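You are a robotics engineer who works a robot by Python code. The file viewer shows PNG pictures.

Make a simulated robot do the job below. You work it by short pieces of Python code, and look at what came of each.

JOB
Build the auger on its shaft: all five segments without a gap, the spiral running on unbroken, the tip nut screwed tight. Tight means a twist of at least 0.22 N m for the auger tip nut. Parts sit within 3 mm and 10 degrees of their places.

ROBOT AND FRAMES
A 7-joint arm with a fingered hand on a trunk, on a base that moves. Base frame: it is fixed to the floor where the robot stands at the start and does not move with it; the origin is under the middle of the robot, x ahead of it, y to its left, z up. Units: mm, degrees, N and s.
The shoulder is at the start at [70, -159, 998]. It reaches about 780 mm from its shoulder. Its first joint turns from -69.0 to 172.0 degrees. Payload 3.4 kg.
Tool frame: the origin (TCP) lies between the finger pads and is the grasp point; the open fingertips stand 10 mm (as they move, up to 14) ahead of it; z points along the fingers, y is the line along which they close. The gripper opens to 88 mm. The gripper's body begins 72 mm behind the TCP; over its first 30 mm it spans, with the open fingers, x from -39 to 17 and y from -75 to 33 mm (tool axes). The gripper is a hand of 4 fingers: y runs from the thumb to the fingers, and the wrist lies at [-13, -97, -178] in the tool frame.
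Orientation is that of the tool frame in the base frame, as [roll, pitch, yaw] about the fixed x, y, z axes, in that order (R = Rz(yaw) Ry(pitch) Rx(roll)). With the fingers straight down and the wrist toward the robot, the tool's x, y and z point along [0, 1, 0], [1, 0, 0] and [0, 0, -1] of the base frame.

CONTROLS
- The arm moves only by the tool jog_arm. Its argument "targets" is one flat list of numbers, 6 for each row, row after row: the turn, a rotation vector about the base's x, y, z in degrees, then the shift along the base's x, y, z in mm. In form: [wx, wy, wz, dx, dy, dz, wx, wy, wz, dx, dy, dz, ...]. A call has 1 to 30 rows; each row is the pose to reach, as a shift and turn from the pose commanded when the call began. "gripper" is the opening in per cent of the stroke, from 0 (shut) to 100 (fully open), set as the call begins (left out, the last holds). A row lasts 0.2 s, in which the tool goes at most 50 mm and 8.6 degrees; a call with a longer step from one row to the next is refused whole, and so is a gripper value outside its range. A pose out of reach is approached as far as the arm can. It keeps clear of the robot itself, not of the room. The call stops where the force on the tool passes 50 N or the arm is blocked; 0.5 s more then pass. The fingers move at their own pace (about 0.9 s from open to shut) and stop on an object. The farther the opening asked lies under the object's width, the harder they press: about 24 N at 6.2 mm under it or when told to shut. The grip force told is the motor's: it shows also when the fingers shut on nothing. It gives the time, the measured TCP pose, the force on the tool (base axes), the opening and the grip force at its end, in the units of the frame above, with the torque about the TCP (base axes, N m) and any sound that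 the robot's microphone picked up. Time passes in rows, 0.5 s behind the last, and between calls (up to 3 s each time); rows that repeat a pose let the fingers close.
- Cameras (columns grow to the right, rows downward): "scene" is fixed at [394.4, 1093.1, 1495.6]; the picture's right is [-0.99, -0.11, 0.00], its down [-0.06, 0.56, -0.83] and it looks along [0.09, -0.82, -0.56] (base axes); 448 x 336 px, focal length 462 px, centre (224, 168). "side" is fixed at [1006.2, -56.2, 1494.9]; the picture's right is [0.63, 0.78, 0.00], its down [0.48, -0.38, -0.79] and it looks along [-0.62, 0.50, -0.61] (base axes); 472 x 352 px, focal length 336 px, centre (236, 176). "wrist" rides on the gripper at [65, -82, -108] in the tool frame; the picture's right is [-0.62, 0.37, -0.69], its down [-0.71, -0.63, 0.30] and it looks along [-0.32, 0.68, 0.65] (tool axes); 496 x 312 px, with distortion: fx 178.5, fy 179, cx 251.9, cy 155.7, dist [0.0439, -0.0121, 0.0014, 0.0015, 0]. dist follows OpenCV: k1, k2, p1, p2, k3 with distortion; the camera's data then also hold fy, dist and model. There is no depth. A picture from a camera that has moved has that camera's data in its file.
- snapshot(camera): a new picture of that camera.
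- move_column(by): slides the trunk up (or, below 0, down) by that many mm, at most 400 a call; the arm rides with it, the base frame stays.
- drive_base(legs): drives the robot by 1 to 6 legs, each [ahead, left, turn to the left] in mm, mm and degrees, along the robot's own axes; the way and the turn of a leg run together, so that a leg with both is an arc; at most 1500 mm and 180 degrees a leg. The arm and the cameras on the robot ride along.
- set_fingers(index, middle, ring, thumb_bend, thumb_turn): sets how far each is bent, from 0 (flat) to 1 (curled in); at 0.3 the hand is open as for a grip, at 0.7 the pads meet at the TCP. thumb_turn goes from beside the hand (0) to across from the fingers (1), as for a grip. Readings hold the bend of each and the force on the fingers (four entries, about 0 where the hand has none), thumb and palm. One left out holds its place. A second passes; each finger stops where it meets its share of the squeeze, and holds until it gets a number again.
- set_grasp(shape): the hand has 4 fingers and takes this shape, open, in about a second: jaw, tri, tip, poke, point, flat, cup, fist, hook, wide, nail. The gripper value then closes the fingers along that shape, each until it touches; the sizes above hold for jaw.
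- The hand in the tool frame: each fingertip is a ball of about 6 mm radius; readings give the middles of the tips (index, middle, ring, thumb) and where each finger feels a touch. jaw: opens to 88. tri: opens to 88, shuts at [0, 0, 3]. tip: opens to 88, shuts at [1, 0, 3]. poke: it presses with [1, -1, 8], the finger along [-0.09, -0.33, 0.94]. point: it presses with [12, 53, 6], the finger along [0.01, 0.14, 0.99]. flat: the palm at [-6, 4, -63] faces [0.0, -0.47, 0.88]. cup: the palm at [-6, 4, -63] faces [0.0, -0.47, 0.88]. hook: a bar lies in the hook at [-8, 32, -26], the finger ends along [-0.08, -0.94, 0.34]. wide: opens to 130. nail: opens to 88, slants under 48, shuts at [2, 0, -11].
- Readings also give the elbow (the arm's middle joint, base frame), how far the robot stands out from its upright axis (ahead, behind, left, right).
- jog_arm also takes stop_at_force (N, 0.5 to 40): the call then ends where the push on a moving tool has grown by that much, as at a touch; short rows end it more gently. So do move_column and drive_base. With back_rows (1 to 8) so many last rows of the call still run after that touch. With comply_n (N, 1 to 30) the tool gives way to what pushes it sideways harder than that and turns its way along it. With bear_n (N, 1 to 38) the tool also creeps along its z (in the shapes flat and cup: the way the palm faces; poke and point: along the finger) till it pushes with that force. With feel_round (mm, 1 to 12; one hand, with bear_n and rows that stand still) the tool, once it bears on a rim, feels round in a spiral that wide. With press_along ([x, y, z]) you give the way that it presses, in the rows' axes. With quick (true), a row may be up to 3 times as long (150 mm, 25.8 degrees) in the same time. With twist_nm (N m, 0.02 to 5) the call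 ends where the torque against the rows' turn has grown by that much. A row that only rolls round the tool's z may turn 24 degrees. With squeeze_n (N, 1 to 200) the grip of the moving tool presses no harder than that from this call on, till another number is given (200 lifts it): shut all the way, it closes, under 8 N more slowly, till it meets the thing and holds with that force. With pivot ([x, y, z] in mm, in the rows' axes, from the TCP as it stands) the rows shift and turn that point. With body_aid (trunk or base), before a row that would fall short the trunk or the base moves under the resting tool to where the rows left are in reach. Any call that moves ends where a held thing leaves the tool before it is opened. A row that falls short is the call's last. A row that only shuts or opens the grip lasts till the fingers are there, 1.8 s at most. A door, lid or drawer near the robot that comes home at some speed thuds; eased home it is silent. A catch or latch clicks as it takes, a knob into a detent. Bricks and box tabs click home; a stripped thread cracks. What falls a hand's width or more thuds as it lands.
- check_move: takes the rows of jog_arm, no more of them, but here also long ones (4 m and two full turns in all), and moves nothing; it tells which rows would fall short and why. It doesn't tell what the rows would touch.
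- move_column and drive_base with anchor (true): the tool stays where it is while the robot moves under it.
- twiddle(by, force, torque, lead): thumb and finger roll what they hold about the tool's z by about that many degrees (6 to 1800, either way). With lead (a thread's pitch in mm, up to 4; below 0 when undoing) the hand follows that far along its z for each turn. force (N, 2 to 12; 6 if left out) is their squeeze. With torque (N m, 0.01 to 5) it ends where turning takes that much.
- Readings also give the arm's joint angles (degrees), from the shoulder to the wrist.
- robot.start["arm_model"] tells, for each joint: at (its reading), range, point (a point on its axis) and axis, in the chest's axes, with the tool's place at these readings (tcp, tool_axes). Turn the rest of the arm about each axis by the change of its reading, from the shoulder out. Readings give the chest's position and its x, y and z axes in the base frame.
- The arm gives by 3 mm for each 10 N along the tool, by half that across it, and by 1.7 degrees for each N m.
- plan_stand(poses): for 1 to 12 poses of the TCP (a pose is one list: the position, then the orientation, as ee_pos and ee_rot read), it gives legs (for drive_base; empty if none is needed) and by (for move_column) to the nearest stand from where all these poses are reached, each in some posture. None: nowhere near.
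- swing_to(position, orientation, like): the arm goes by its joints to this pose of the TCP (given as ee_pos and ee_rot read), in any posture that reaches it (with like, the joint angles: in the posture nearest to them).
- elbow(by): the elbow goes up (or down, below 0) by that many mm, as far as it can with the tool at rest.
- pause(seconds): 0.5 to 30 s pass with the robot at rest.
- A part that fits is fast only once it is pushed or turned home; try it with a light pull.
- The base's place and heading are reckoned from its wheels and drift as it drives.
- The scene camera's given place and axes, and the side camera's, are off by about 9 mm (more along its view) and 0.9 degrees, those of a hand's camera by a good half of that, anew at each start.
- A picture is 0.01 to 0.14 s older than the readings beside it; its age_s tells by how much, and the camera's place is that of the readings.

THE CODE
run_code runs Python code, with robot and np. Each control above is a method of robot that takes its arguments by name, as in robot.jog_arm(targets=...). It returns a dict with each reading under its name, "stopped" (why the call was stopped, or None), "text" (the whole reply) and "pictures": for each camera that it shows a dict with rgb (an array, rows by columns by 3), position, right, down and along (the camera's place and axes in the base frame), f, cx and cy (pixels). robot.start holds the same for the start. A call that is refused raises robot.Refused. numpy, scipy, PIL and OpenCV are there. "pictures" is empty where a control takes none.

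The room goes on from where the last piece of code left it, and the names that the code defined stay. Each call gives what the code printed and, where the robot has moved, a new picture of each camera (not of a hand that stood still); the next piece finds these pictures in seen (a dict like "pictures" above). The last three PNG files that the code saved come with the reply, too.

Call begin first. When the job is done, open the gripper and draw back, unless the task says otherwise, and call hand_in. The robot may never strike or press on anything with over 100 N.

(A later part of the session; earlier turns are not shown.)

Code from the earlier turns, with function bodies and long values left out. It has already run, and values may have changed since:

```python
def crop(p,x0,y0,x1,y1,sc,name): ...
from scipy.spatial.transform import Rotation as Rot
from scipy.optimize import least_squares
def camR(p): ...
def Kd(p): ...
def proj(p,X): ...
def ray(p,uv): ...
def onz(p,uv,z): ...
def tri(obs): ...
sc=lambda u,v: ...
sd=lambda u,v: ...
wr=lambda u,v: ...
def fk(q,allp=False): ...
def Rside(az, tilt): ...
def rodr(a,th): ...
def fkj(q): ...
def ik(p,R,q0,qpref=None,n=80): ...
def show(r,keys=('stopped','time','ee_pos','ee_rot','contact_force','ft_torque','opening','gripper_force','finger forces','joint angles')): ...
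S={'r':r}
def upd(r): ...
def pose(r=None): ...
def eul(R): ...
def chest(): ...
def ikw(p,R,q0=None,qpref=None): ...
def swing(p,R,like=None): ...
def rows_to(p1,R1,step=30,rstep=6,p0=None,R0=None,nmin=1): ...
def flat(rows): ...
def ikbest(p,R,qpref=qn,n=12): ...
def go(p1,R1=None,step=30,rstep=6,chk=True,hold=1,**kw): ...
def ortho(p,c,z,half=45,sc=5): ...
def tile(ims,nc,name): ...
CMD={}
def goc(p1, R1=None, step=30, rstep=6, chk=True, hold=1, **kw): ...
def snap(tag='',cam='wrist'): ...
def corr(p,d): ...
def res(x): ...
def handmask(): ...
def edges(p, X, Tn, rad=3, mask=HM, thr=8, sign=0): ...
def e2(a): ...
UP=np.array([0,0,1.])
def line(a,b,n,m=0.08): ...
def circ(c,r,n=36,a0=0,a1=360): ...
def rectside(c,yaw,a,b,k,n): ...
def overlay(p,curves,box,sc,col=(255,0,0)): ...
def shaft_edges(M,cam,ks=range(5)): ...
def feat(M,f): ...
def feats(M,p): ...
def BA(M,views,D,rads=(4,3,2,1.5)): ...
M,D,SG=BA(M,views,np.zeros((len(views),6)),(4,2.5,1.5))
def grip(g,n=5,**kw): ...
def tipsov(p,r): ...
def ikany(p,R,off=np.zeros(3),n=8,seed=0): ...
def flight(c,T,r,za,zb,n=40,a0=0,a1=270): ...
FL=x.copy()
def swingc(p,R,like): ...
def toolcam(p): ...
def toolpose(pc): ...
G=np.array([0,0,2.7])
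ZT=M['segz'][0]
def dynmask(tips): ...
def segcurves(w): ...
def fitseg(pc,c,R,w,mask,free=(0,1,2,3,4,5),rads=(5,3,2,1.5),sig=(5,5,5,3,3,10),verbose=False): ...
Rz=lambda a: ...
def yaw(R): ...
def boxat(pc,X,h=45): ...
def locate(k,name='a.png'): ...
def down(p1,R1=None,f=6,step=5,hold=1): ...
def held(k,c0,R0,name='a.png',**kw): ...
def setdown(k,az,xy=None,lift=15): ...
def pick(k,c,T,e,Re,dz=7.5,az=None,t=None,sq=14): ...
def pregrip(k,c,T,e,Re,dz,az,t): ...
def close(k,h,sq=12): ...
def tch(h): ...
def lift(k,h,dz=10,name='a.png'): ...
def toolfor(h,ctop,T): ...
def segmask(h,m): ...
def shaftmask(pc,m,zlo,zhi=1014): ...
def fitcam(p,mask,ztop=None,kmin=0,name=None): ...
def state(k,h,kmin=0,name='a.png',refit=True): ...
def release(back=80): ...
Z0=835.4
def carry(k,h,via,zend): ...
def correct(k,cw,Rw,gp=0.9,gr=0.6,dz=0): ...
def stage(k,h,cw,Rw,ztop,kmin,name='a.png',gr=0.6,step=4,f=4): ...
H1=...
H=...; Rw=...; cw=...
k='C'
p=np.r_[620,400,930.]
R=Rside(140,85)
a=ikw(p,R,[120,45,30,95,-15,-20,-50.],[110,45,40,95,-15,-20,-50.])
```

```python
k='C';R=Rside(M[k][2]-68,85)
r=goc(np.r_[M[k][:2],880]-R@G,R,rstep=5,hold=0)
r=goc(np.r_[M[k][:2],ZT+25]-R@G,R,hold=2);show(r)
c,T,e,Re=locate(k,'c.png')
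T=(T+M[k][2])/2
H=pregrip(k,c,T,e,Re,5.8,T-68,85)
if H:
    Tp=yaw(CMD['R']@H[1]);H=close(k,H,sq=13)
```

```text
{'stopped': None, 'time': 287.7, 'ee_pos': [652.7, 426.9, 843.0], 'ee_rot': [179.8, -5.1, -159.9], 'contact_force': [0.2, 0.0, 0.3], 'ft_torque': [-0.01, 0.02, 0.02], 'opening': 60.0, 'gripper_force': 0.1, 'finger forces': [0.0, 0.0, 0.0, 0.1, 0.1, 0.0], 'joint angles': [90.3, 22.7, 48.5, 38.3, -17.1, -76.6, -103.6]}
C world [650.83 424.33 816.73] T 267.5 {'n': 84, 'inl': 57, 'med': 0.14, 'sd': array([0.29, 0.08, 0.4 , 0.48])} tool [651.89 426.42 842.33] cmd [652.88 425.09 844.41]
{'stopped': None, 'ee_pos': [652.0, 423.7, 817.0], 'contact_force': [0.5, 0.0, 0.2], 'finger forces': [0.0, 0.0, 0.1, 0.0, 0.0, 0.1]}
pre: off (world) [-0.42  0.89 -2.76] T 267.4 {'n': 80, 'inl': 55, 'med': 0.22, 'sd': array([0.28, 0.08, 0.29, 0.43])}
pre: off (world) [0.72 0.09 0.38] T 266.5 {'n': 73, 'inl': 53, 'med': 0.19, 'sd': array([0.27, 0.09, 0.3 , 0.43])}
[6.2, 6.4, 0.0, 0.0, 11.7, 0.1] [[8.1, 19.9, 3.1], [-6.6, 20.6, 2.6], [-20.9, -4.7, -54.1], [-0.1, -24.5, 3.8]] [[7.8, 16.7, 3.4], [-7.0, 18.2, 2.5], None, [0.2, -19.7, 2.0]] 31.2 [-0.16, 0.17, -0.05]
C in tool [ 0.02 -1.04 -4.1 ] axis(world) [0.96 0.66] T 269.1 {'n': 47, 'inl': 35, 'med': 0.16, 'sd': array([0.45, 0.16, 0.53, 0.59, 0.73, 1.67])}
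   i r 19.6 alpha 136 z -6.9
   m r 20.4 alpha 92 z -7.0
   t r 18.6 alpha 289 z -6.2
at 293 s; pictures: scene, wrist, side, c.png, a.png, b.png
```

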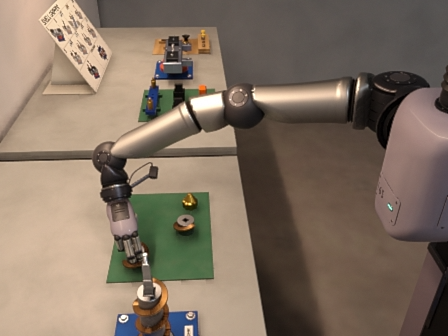

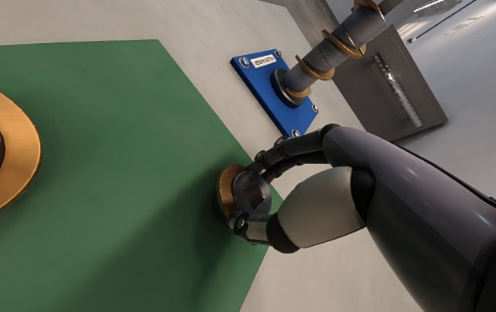

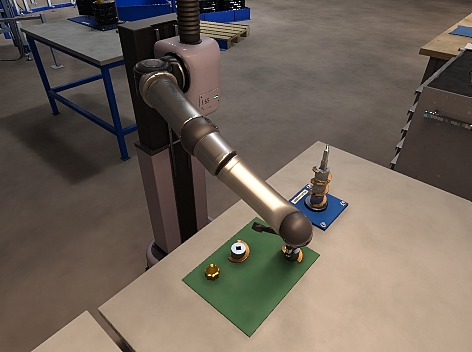

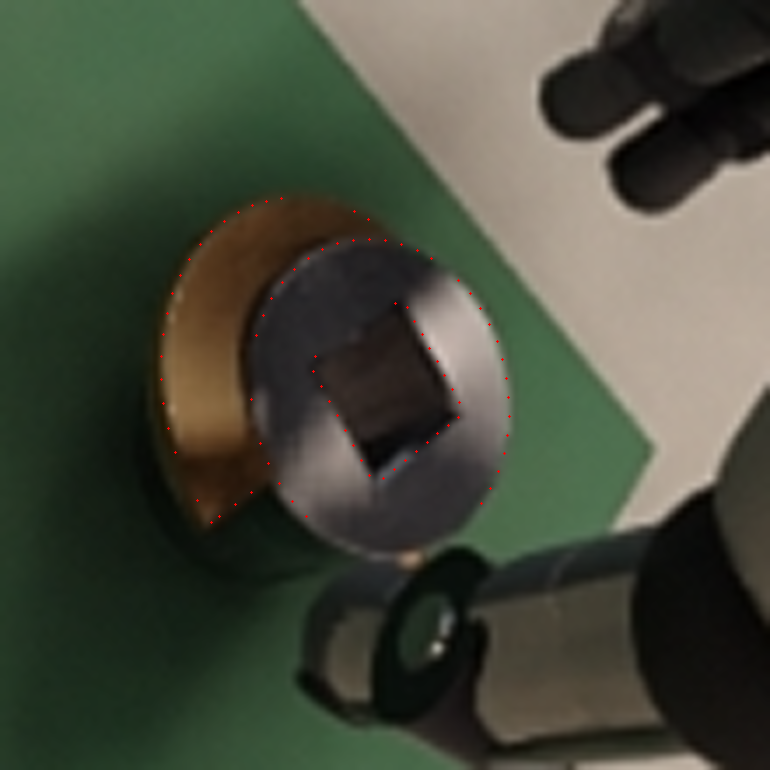

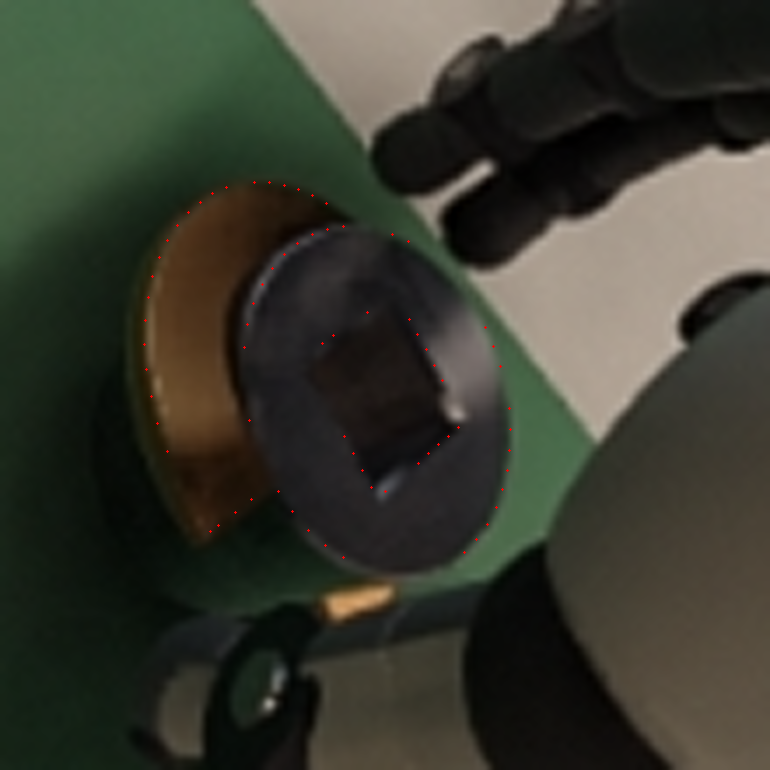

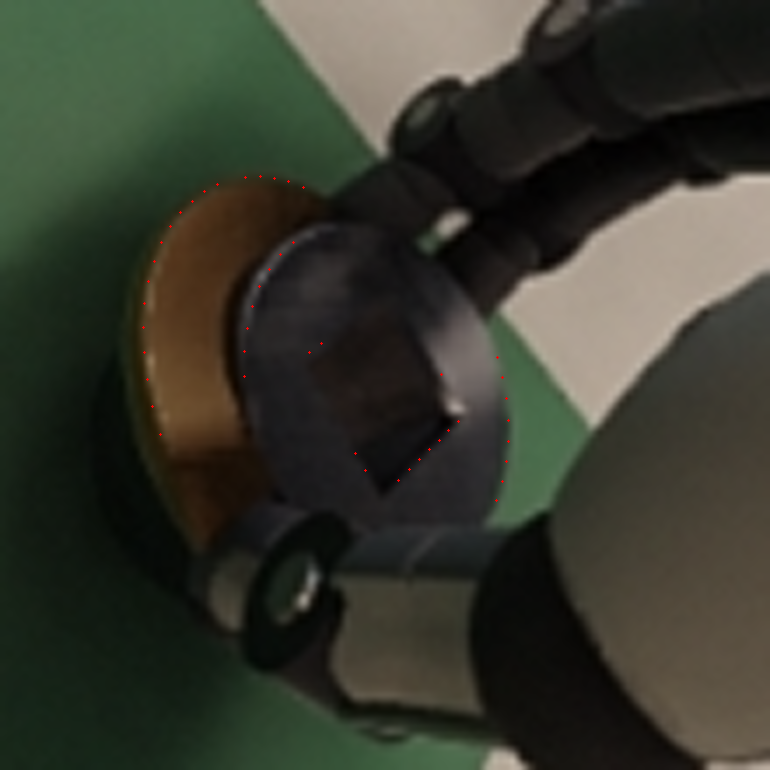

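```python
H=(np.array([0.2,-1.1,-3.6]),CMD['R'].T@Rz(268))
H1=lift('C',H)
if carry('C',H,[620,510,1065],963):
    H1,cw,Rw,e,Re=state('C',H,kmin=3,name='b.png')
    H2=held('C',*H1,'a.png',sig=(1.5,1.5,1,3,3,5));tch(H2)
```

```text
[-0.08, 0.01, -2.67] [6.0, 6.2, 0.0, 0.0, 11.9, 0.0] 30.9
C in tool [ 0.14 -1.52 -4.08] axis(world) [1.89 0.84] T 267.8 {'n': 55, 'inl': 41, 'med': 0.14, 'sd': array([0.39, 0.11, 0.43, 0.49, 0.63, 1.39])}
   i r 19.9 alpha 136 z -6.4
   m r 19.9 alpha 93 z -7.1
   t r 18.4 alpha 292 z -7.2
[ 563.43  627.73 1058.4 ] [180.0, -4.999999999999981, 121.79059122764184]
every row is in reach
fingertips at the last pose, as now bent (base frame): [[576.0, 645.0, 957.0], [585.0, 633.0, 956.0], [574.0, 604.0, 1012.0], [542.0, 616.0, 956.0]]
{'stopped': None, 'time': 303.9, 'ee_pos': [561.5, 627.5, 1058.9], 'ee_rot': [180.0, -5.2, 121.9], 'contact_force': [0.7, 0.2, -2.7], 'ft_torque': [0.02, -0.02, -0.01], 'opening': 29.3, 'gripper_force': 13.0, 'finger forces': [6.0, 5.9, 0.1, 0.1, 11.7, 0.0], 'joint angles': [156.0, -7.4, 24.9, 101.0, -2.8, -17.0, 6.2]}
cam d [ 0.39  0.28  0.27 -0.03  0.2  -0.02] 88 0.05 | seg in tool [-0.59 -1.47 -3.72] dR [-2.39 -1.69  1.09] 50 58 0.12
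  top-SH [-1.04 -0.84] z 1063.8 bottom-SH [-2.2   0.34] lean [ 2.08 -2.11] dT 1.1 tool-cmd [-1.14  0.04  1.75]
C in tool [-0.54 -1.55 -3.82] axis(world) [ 2.29 -2.05] T 191.2 {'n': 58, 'inl': 51, 'med': 0.09, 'sd': array([0.41, 0.14, 0.44, 0.45, 0.6 , 0.99])}
   i r 20.1 alpha 133 z -5.8
   m r 19.9 alpha 92 z -7.6
   t r 17.8 alpha 290 z -5.9
at 304 s; pictures: scene, wrist, side, b.png, a.png
```

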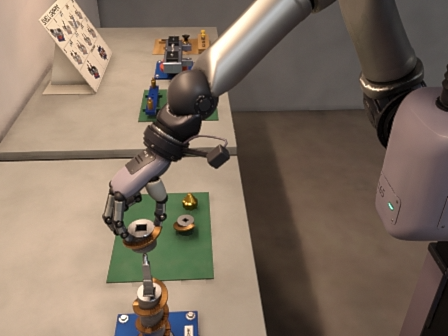

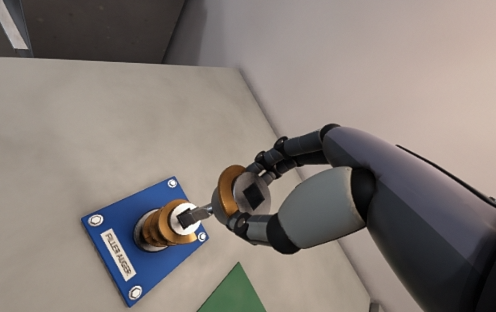

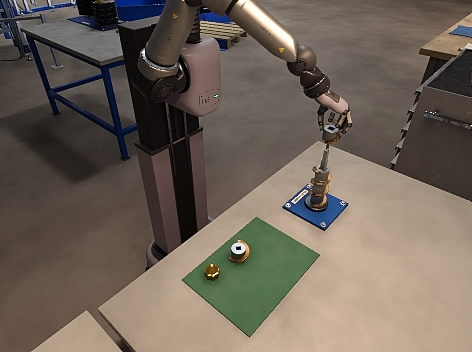

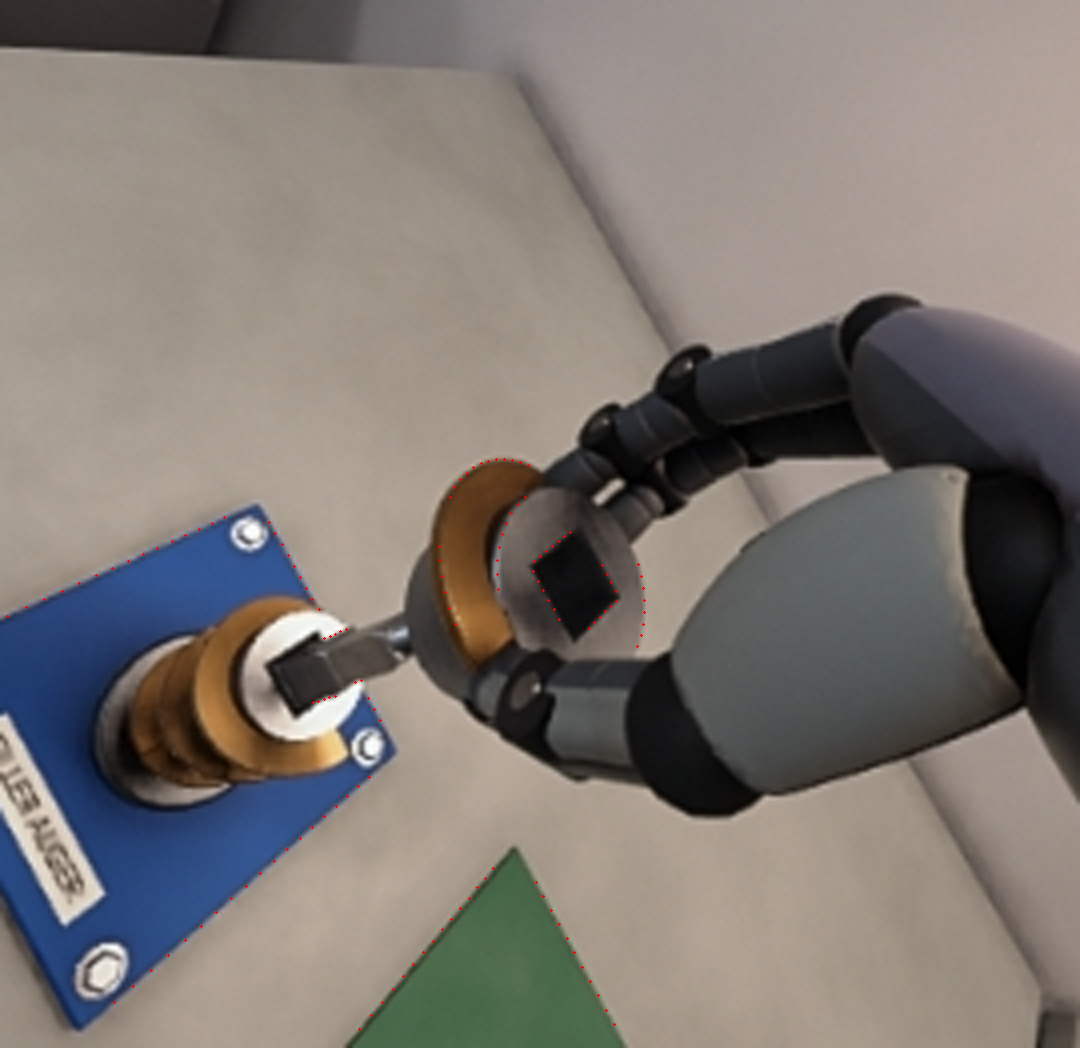

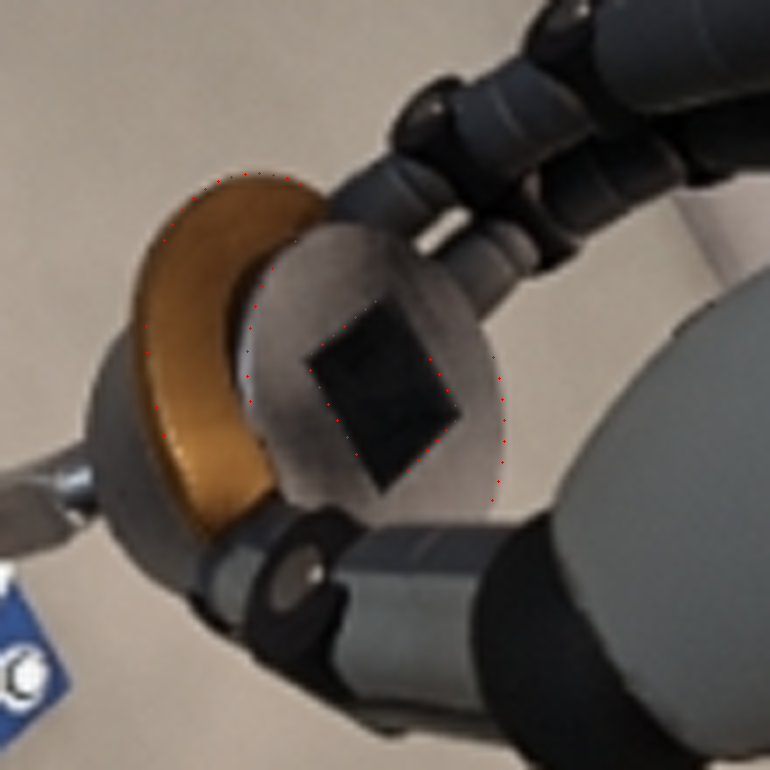

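```python
def fitseg(pc,c,R,w,mask,free=(0,1,2,3,4,5),rads=(5,3,2,1.5),sig=(5,5,5,3,3,10),verbose=False):
    cs=segcurves(w);X=np.vstack([a[0] for a in cs]);Tn=np.vstack([a[1] for a in cs]);low=X[:,2]<-0.01
    cl=R.T@(pc['position']-c)
    if S.get('bottom'):
        a0=np.degrees(np.arctan2(cl[1],cl[0]));Xb,Tb=circ(UP*-31.8,19,24,a0-70,a0+70);ok=np.ones(len(Xb),bool)
        for z in np.arange(-31.5,2,0.5):
            Z=Xb+(cl-Xb)*((z-Xb[:,2])/(cl[2]-Xb[:,2]))[:,None];al=(np.degrees(np.arctan2(Z[:,1],Z[:,0]))+270)%360
            zf=FL[1]+(FL[2]-FL[1])*al/270
            ok&=~((al<275)&(np.hypot(Z[:,0],Z[:,1])<30.5)&(z<zf+1)&(z>zf-4.5))
        X=np.vstack([X,Xb[ok]]);Tn=np.vstack([Tn,Tb[ok]]);low=np.r_[low,np.zeros(ok.sum(),bool)]
    free=list(free);x=np.zeros(len(free));sig=np.array(sig,float)[free]
    def P(x):
        d=np.zeros(6);d[free]=x;return c+R@d[:3],R@Rot.from_rotvec(d[3:],degrees=True).as_matrix()
    for rad in rads:
        c1,R1=P(x);i,uv,nn=edges(pc,c1+X@R1.T,Tn@R1.T,rad,mask)
        cl=R1.T@(pc['position']-c1);g=np.ones(len(i),bool)
        for f in np.linspace(0,1,8):
            Z=X[i]+(cl-X[i])*(f*(0-X[i,2])/(cl[2]-X[i,2]))[:,None];g&=~(low[i]&(np.hypot(Z[:,0],Z[:,1])<21))
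        i,uv,nn=i[g],uv[g],nn[g]
        def res(x):
            c1,R1=P(x);return np.r_[((proj(pc,c1+X[i]@R1.T)-uv)*nn).sum(1),0.3*x/sig]
        o=least_squares(res,x,loss='cauchy',f_scale=0.15*rad);x=o.x
    c1,R1=P(x);sd=np.sqrt(np.diag(np.linalg.inv(o.jac.T@o.jac)))*0.3
    info=dict(n=len(i),inl=int((abs(o.fun[:len(i)])<.5).sum()),med=round(float(np.median(abs(o.fun))),2),sd=sd)
    return c1,R1,info,[c1+X[i]@R1.T]
S['bottom']=True
H2=held('C',*H1,'c.png',sig=(1.5,1.5,1,3,3,5))
H1,cw,Rw,e,Re=state('C',H2,kmin=3,name=None)
H,cw,Rw,e,Re=stage('C',H1,cw,Rw,1049,3,gr=0.7)
if not S['r']['stopped']: H,cw,Rw,e,Re=stage('C',H,cw,Rw,1032,3,'b.png',gr=0.4,step=3)
```

```text
C in tool [-0.9  -1.1  -3.25] axis(world) [ 1.45 -2.  ] T 190.8 {'n': 72, 'inl': 64, 'med': 0.12, 'sd': array([0.21, 0.11, 0.26, 0.44, 0.29, 1.06])}
cam d [ 0.4   0.29  0.26 -0.03  0.2  -0.02] 88 0.05 | seg in tool [-0.91 -1.08 -3.23] dR [ 0.   -0.01 -0.01] 64 72 0.12
  top-SH [-0.56 -0.87] z 1063.3 bottom-SH [-1.36  0.28] lean [ 1.44 -2.07] dT 0.8 tool-cmd [-1.14  0.03  1.75]
None [0.07, -0.02, -2.76] [0.2, -0.4, -2.7] [6.0, 5.9, 0.1, 0.0, 11.8, 0.0]
cam d [ 0.29  0.11 -0.55 -0.14  0.01  0.04] 85 0.04 | seg in tool [-1.02 -1.08 -3.16] dR [-0.33 -0.11  0.42] 56 70 0.11
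  top-SH [ 1.9  -1.01] z 1047.3 bottom-SH [ 1.62 -0.52] lean [ 0.51 -0.88] dT 0.7 tool-cmd [ 0.63 -0.59  0.1 ]
None [0.15, 0.1, -2.56] [-0.1, -0.4, -2.8] [6.2, 5.9, 0.1, 0.0, 11.7, 0.1]
cam d [ 0.1  -0.05 -0.69 -0.08 -0.    0.02] 77 0.05 | seg in tool [-0.83 -1.25 -3.21] dR [ 0.06  0.16 -0.74] 59 69 0.11
  top-SH [-0.13 -0.88] z 1032.6 bottom-SH [-0.32 -0.66] lean [ 0.34 -0.39] dT -0.5 tool-cmd [ 0.44 -1.28  0.63]
at 309 s; pictures: scene, wrist, side, c.png, a.png, b.png
```

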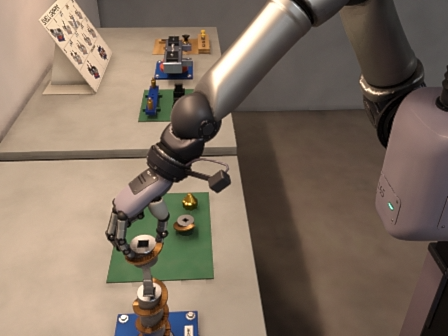

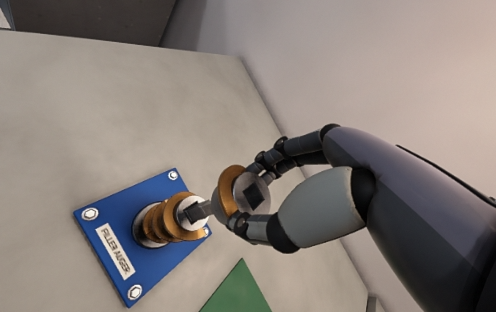

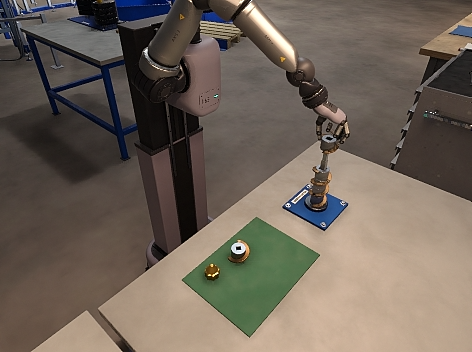

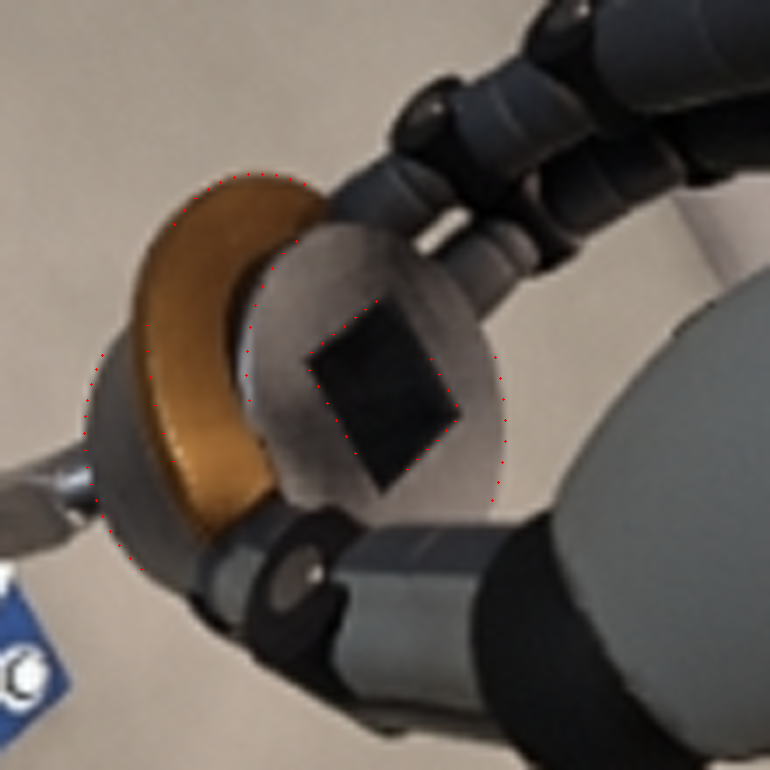

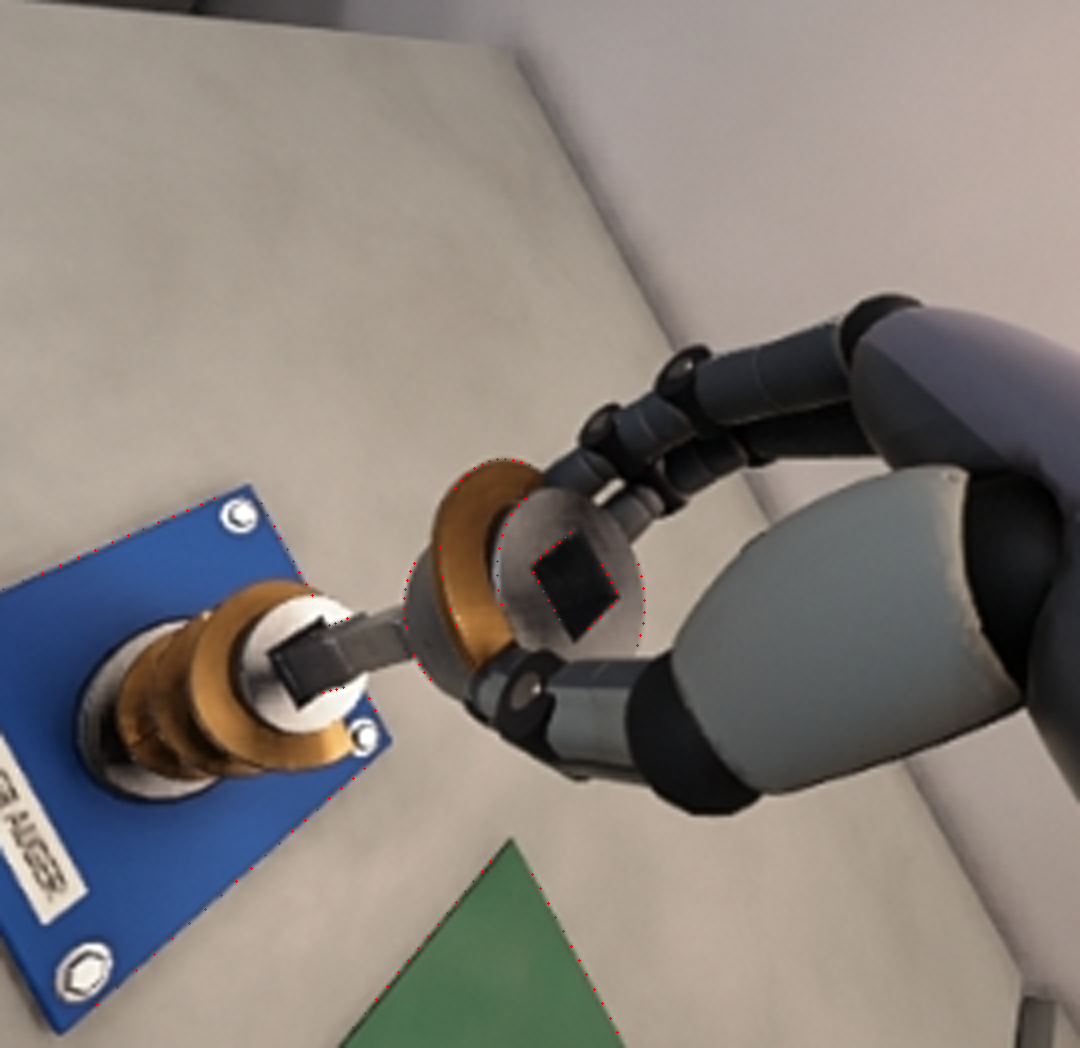

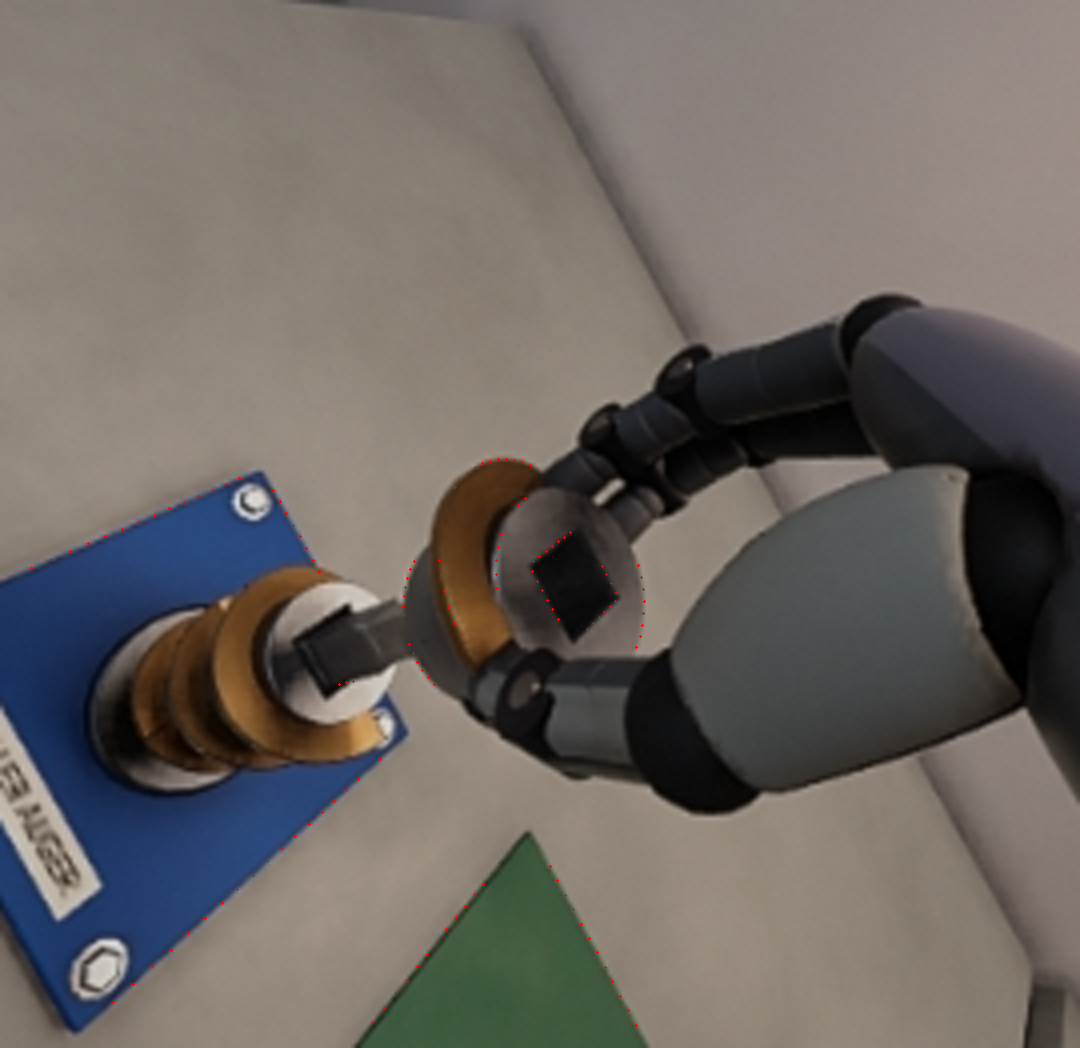

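```python
H,cw,Rw,e,Re=stage('C',H,cw,Rw,1000,3,None,gr=0.3,step=2.5)
if not S['r']['stopped']: H,cw,Rw,e,Re=stage('C',H,cw,Rw,984,3,gr=0.3,step=1.5,f=5)
if not S['r']['stopped']:
    r=down(CMD['p']-UP*(cw[2]-(Z0+128)+2),f=5,step=1.5,hold=3);show(r);print(r.get('mean force'))
    H,cw,Rw,e,Re=state('C',H,kmin=3,name='b.png')
```

```text
None [0.11, 0.51, -2.73] [-0.5, 1.0, -3.2] [6.1, 6.7, 0.0, 0.0, 12.4, 0.0]
cam d [ 1.27  1.58  0.19 -0.12  0.06  0.02] 70 0.04 | seg in tool [-0.09 -1.85 -3.4 ] dR [ 1.16  1.54 -0.54] 48 56 0.13
  top-SH [-1.    0.11] z 1000.3 bottom-SH [-0.24 -0.17] lean [-1.36  0.5 ] dT -1.1 tool-cmd [ 0.27 -1.31  0.74]
None [-0.11, 0.21, -2.62] [-0.4, 0.3, -2.1] [6.2, 6.6, 0.1, 0.0, 12.3, 0.1]
cam d [ 0.78  0.36  0.22 -0.24 -0.02  0.02] 68 0.07 | seg in tool [-0.12 -1.96 -3.5 ] dR [-0.9 -0.4 -0.6] 43 49 0.14
  top-SH [-1.17  0.33] z 983.7 bottom-SH [-0.74  0.47] lean [-0.77 -0.24] dT -1.2 tool-cmd [-0.39 -1.02  0.29]
STOPPED stopped in row 17: the force on the tool changed by as much as was asked; the commanded pose now lies on the row's line, as far along as the tool got
{'stopped': "stopped in row 17: the force on the tool changed by as much as was asked; the commanded pose now lies on the row's line, as far along as the tool got", 'time': 320.7, 'ee_pos': [562.5, 629.8, 961.9], 'ee_rot': [180.0, -2.9, 121.2], 'contact_force': [-1.7, 0.5, -0.4], 'ft_torque': [0.03, -0.03, 0.0], 'opening': 30.1, 'gripper_force': 12.8, 'finger forces': [6.1, 6.7, 0.1, 0.0, 12.8, 0.0], 'joint angles': [145.5, -15.5, 21.1, 103.7, -2.7, -1.8, 7.7]}
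[-0.08, -0.47, 2.02]
cam d [ 1.34 -0.26 -0.13 -0.16  0.04  0.  ] 70 0.05 | seg in tool [-0.03 -2.67 -3.38] dR [-0.82 -1.77 -7.47] 34 44 0.19
  top-SH [-1.78  0.09] z 964.0 bottom-SH [-2.36  0.64] lean [ 1.04 -1.  ] dT -8.6 tool-cmd [ 0.45 -1.12 -1.23]
at 321 s; pictures: scene, wrist, side, a.png, b.png
```

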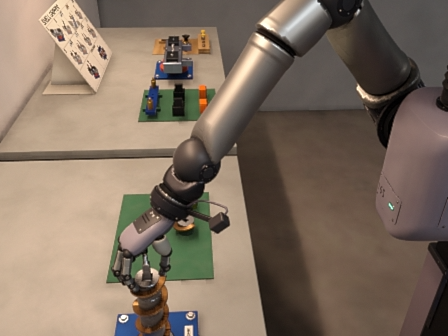

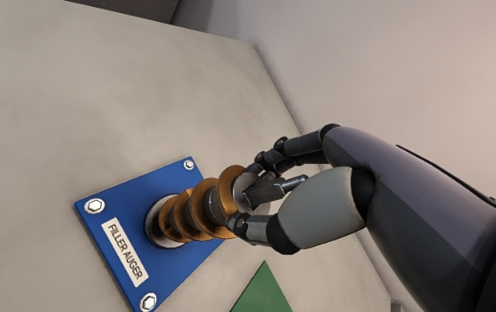

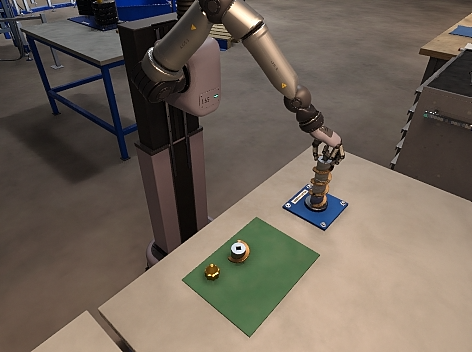

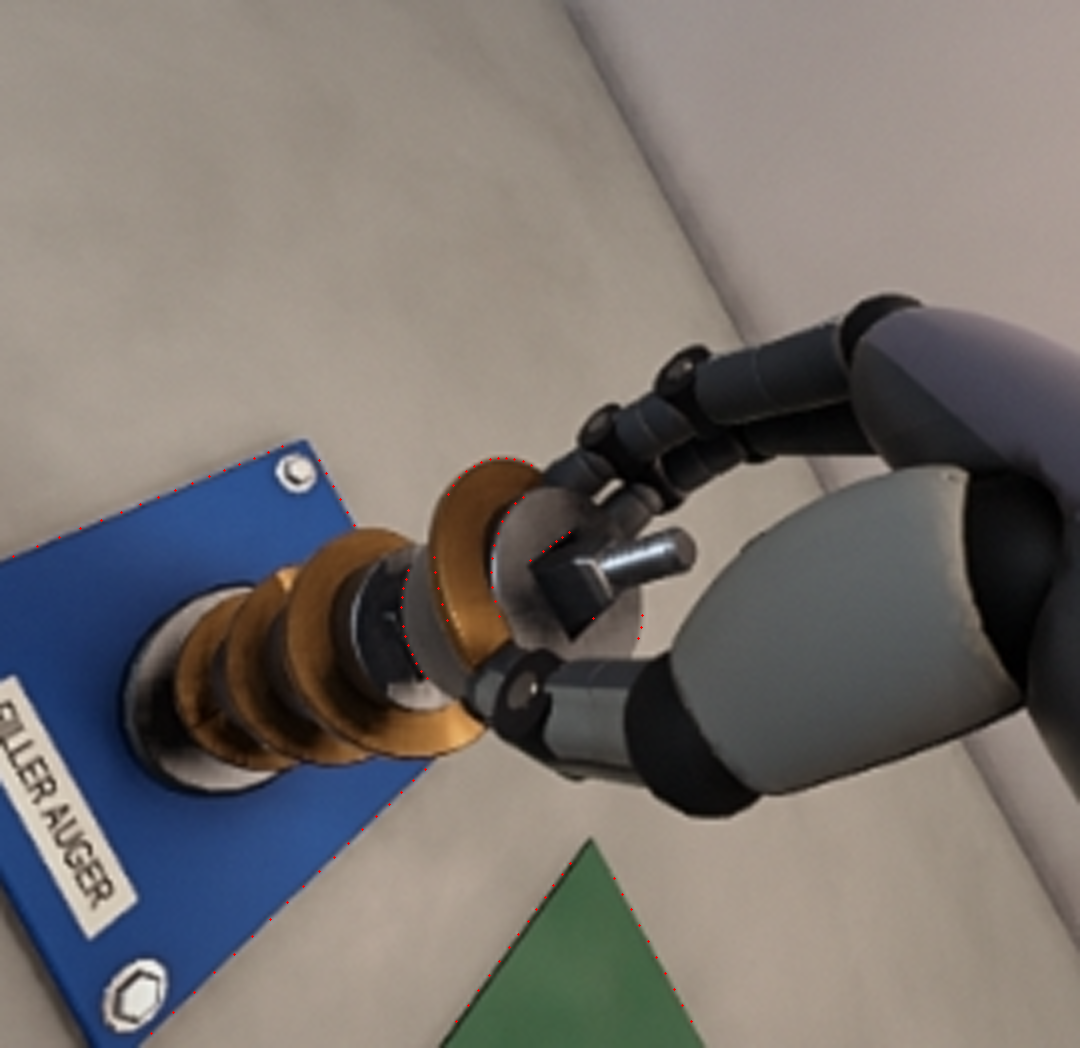

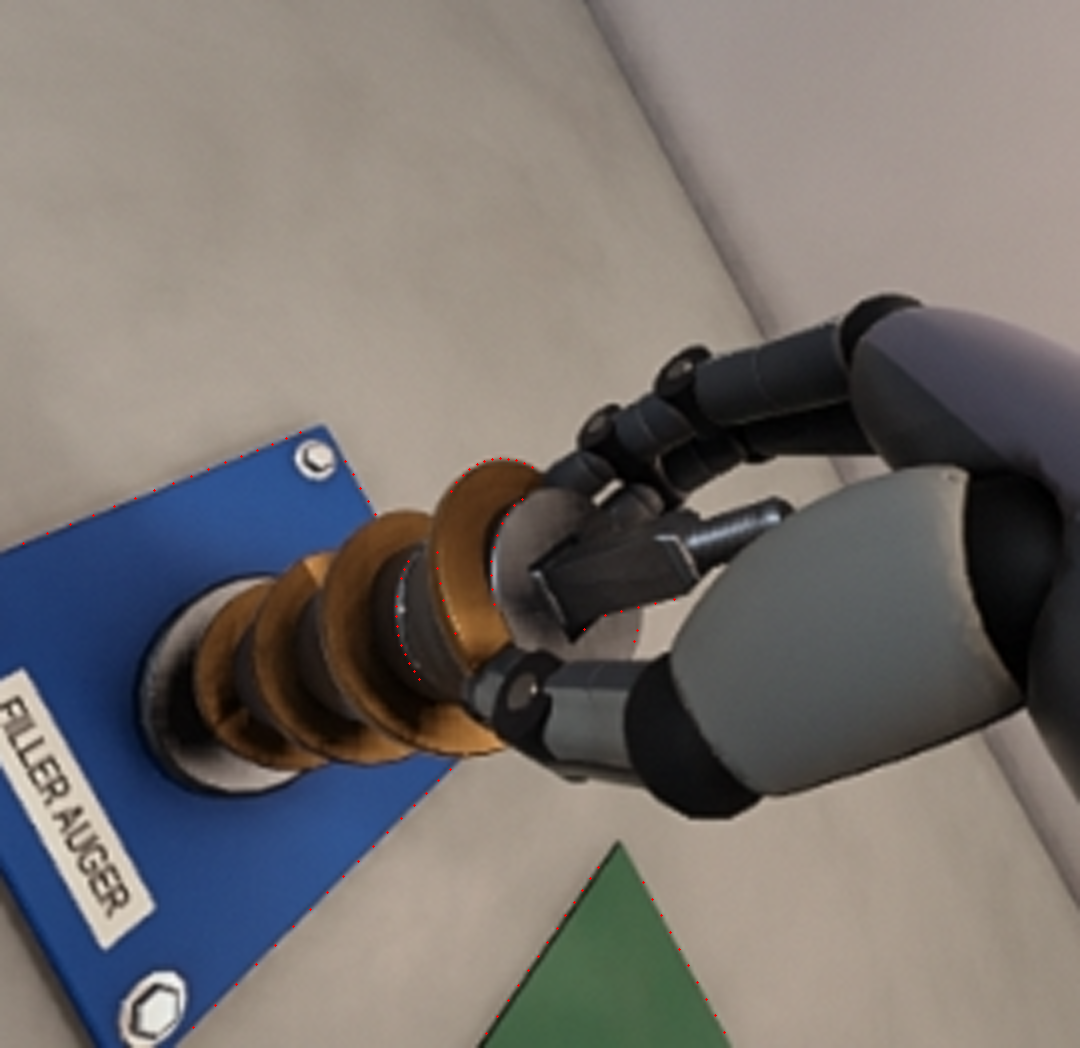

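```python
release()
p=snap('after');crop(p,30,60,300,312,4,'a.png')
p=snap('after','side');crop(p,280,130,360,230,10,'b.png')
goc([610,420,980],Rside(95,80),step=20);r=grip(66,n=2)
k='D';R=Rside(M[k][2]-69,75)
r=goc(np.r_[M[k][:2],900]-R@G,R,step=20,rstep=5,hold=0)
r=goc(np.r_[M[k][:2],ZT+25]-R@G,R,hold=2);show(r)
S['bottom']=False
c,T,e,Re=locate(k,'c.png')
```

```text
63.7 [0.1, 0.0, 0.0, 0.0, 0.0, 0.1] [-0.7, 0.4, -1.0]
{'stopped': None, 'time': 328.3, 'ee_pos': [603.8, 559.9, 995.7], 'ee_rot': [180.0, -2.9, 121.3], 'contact_force': [0.0, -0.2, -0.2], 'ft_torque': [0.03, 0.0, 0.01], 'opening': 63.7, 'gripper_force': 0.1, 'finger forces': [0.1, 0.1, 0.1, 0.0, 0.0, 0.1], 'joint angles': [146.0, -0.5, 17.8, 102.8, -8.9, -8.1, -0.5]}
{'stopped': None, 'time': 335.0, 'ee_pos': [566.4, 315.4, 842.7], 'ee_rot': [179.8, -15.1, 79.4], 'contact_force': [-0.3, -0.4, 0.8], 'ft_torque': [-0.03, -0.02, -0.02], 'opening': 58.3, 'gripper_force': 0.1, 'finger forces': [0.0, 0.0, 0.1, 0.0, 0.0, 0.0], 'joint angles': [133.5, 28.5, -6.8, 122.4, -8.7, 29.6, 3.5]}
D world [565.18 312.74 816.81] T 147.1 {'n': 89, 'inl': 82, 'med': 0.08, 'sd': array([0.23, 0.06, 0.38, 0.33])} tool [566.84 314.89 842.13] cmd [565.   312.36 844.33]
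at 335 s; pictures: scene, wrist, side, a.png, b.png, c.png
```

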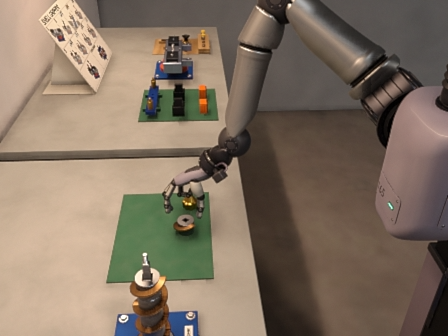

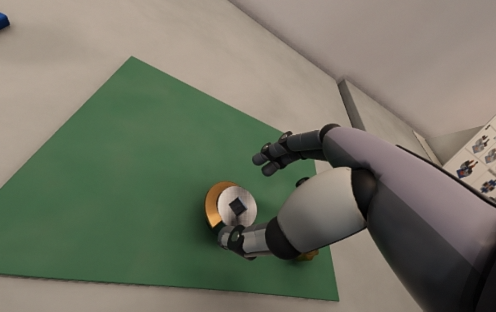

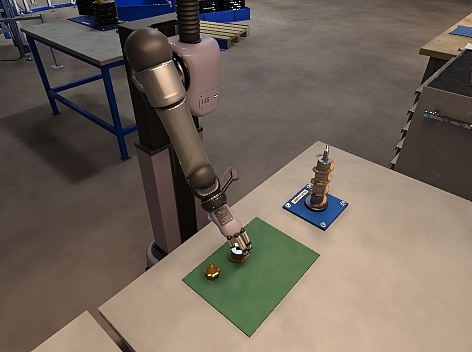

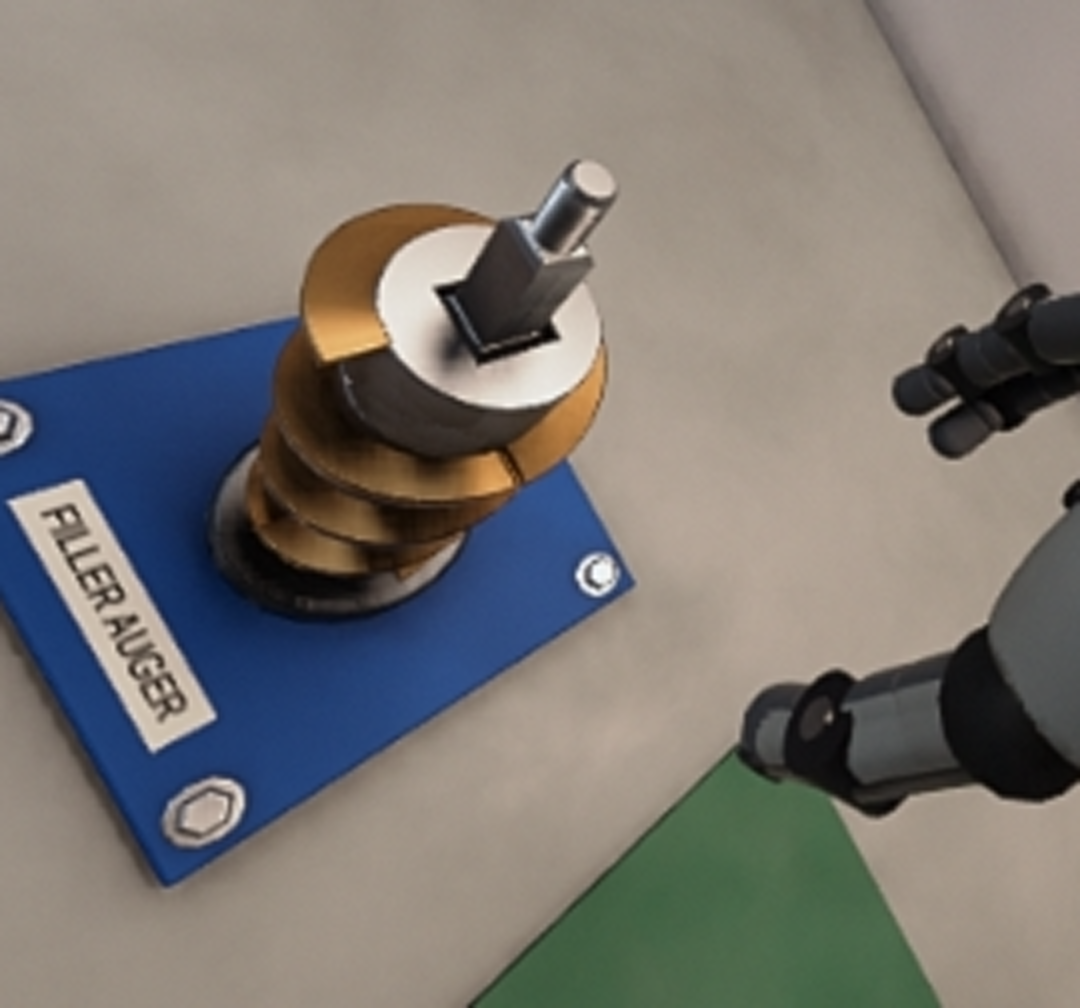

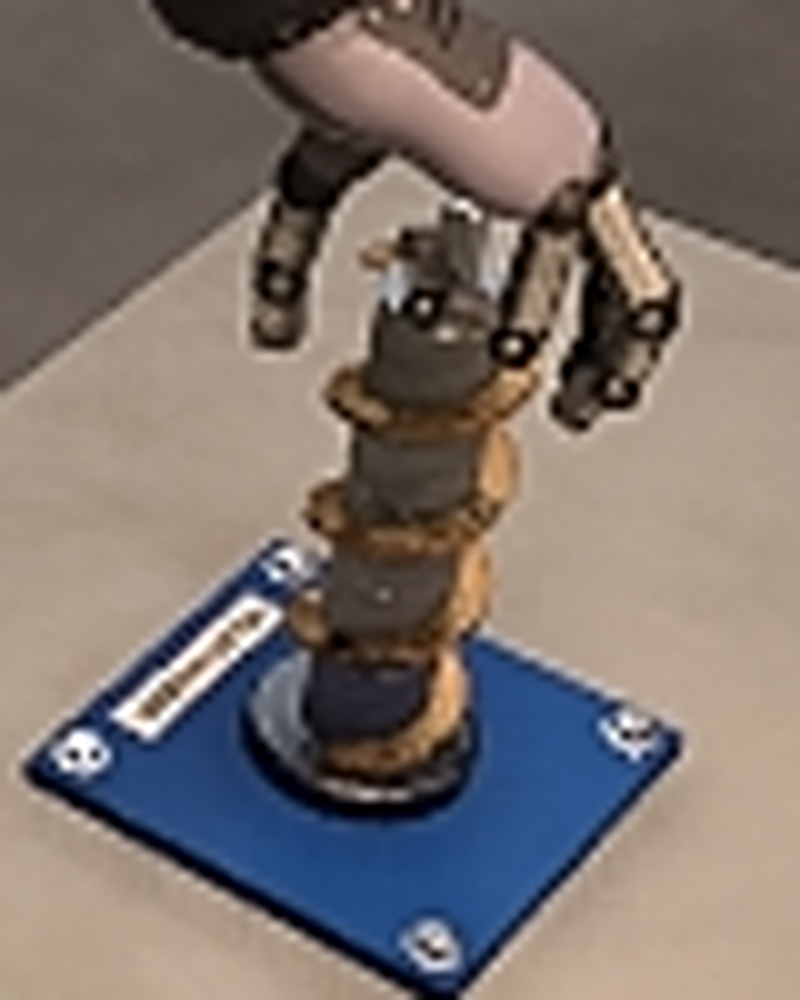

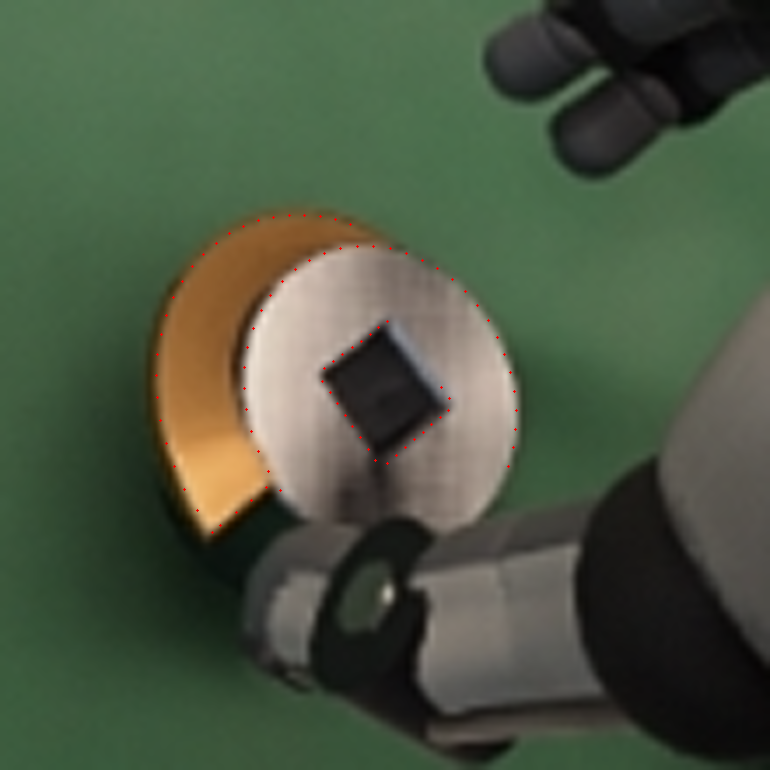

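```python
T=147.6
H=pregrip('D',c,T,e,Re,6.0,T-69,75)
if H:
    Tp=yaw(CMD['R']@H[1]);H=close('D',H,sq=14)
```

```text
{'stopped': None, 'ee_pos': [563.1, 310.7, 814.0], 'contact_force': [-0.4, -0.2, 0.5], 'finger forces': [0.1, 0.1, 0.0, 0.0, 0.0, 0.1]}
pre: off (world) [ 0.9   2.7  -0.41] T 147.0 {'n': 95, 'inl': 87, 'med': 0.11, 'sd': array([0.17, 0.05, 0.26, 0.3 ])}
pre: off (world) [-0.07  0.44 -0.34] T 146.9 {'n': 90, 'inl': 84, 'med': 0.11, 'sd': array([0.19, 0.06, 0.27, 0.31])}
[4.4, 5.6, 0.1, 0.0, 8.9, 0.1] [[6.8, 21.8, 4.1], [-7.7, 22.4, 4.1], [-20.8, -6.3, -52.4], [0.3, -23.8, 1.8]] [[6.5, 18.3, 2.9], [-5.8, 18.2, 3.4], None, [-0.3, -20.7, 2.1]] 32.4 [0.58, -0.61, 0.48]
D in tool [ 1.25  0.06 -2.94] axis(world) [-1.28  0.46] T 148.6 {'n': 64, 'inl': 63, 'med': 0.1, 'sd': array([0.3 , 0.07, 0.39, 0.5 , 0.71, 1.02])}
   i r 19.3 alpha 130 z -4.7
   m r 18.7 alpha 94 z -8.4
   t r 20.9 alpha 290 z -4.8
at 340 s; pictures: scene, wrist, side, a.png, b.png
```

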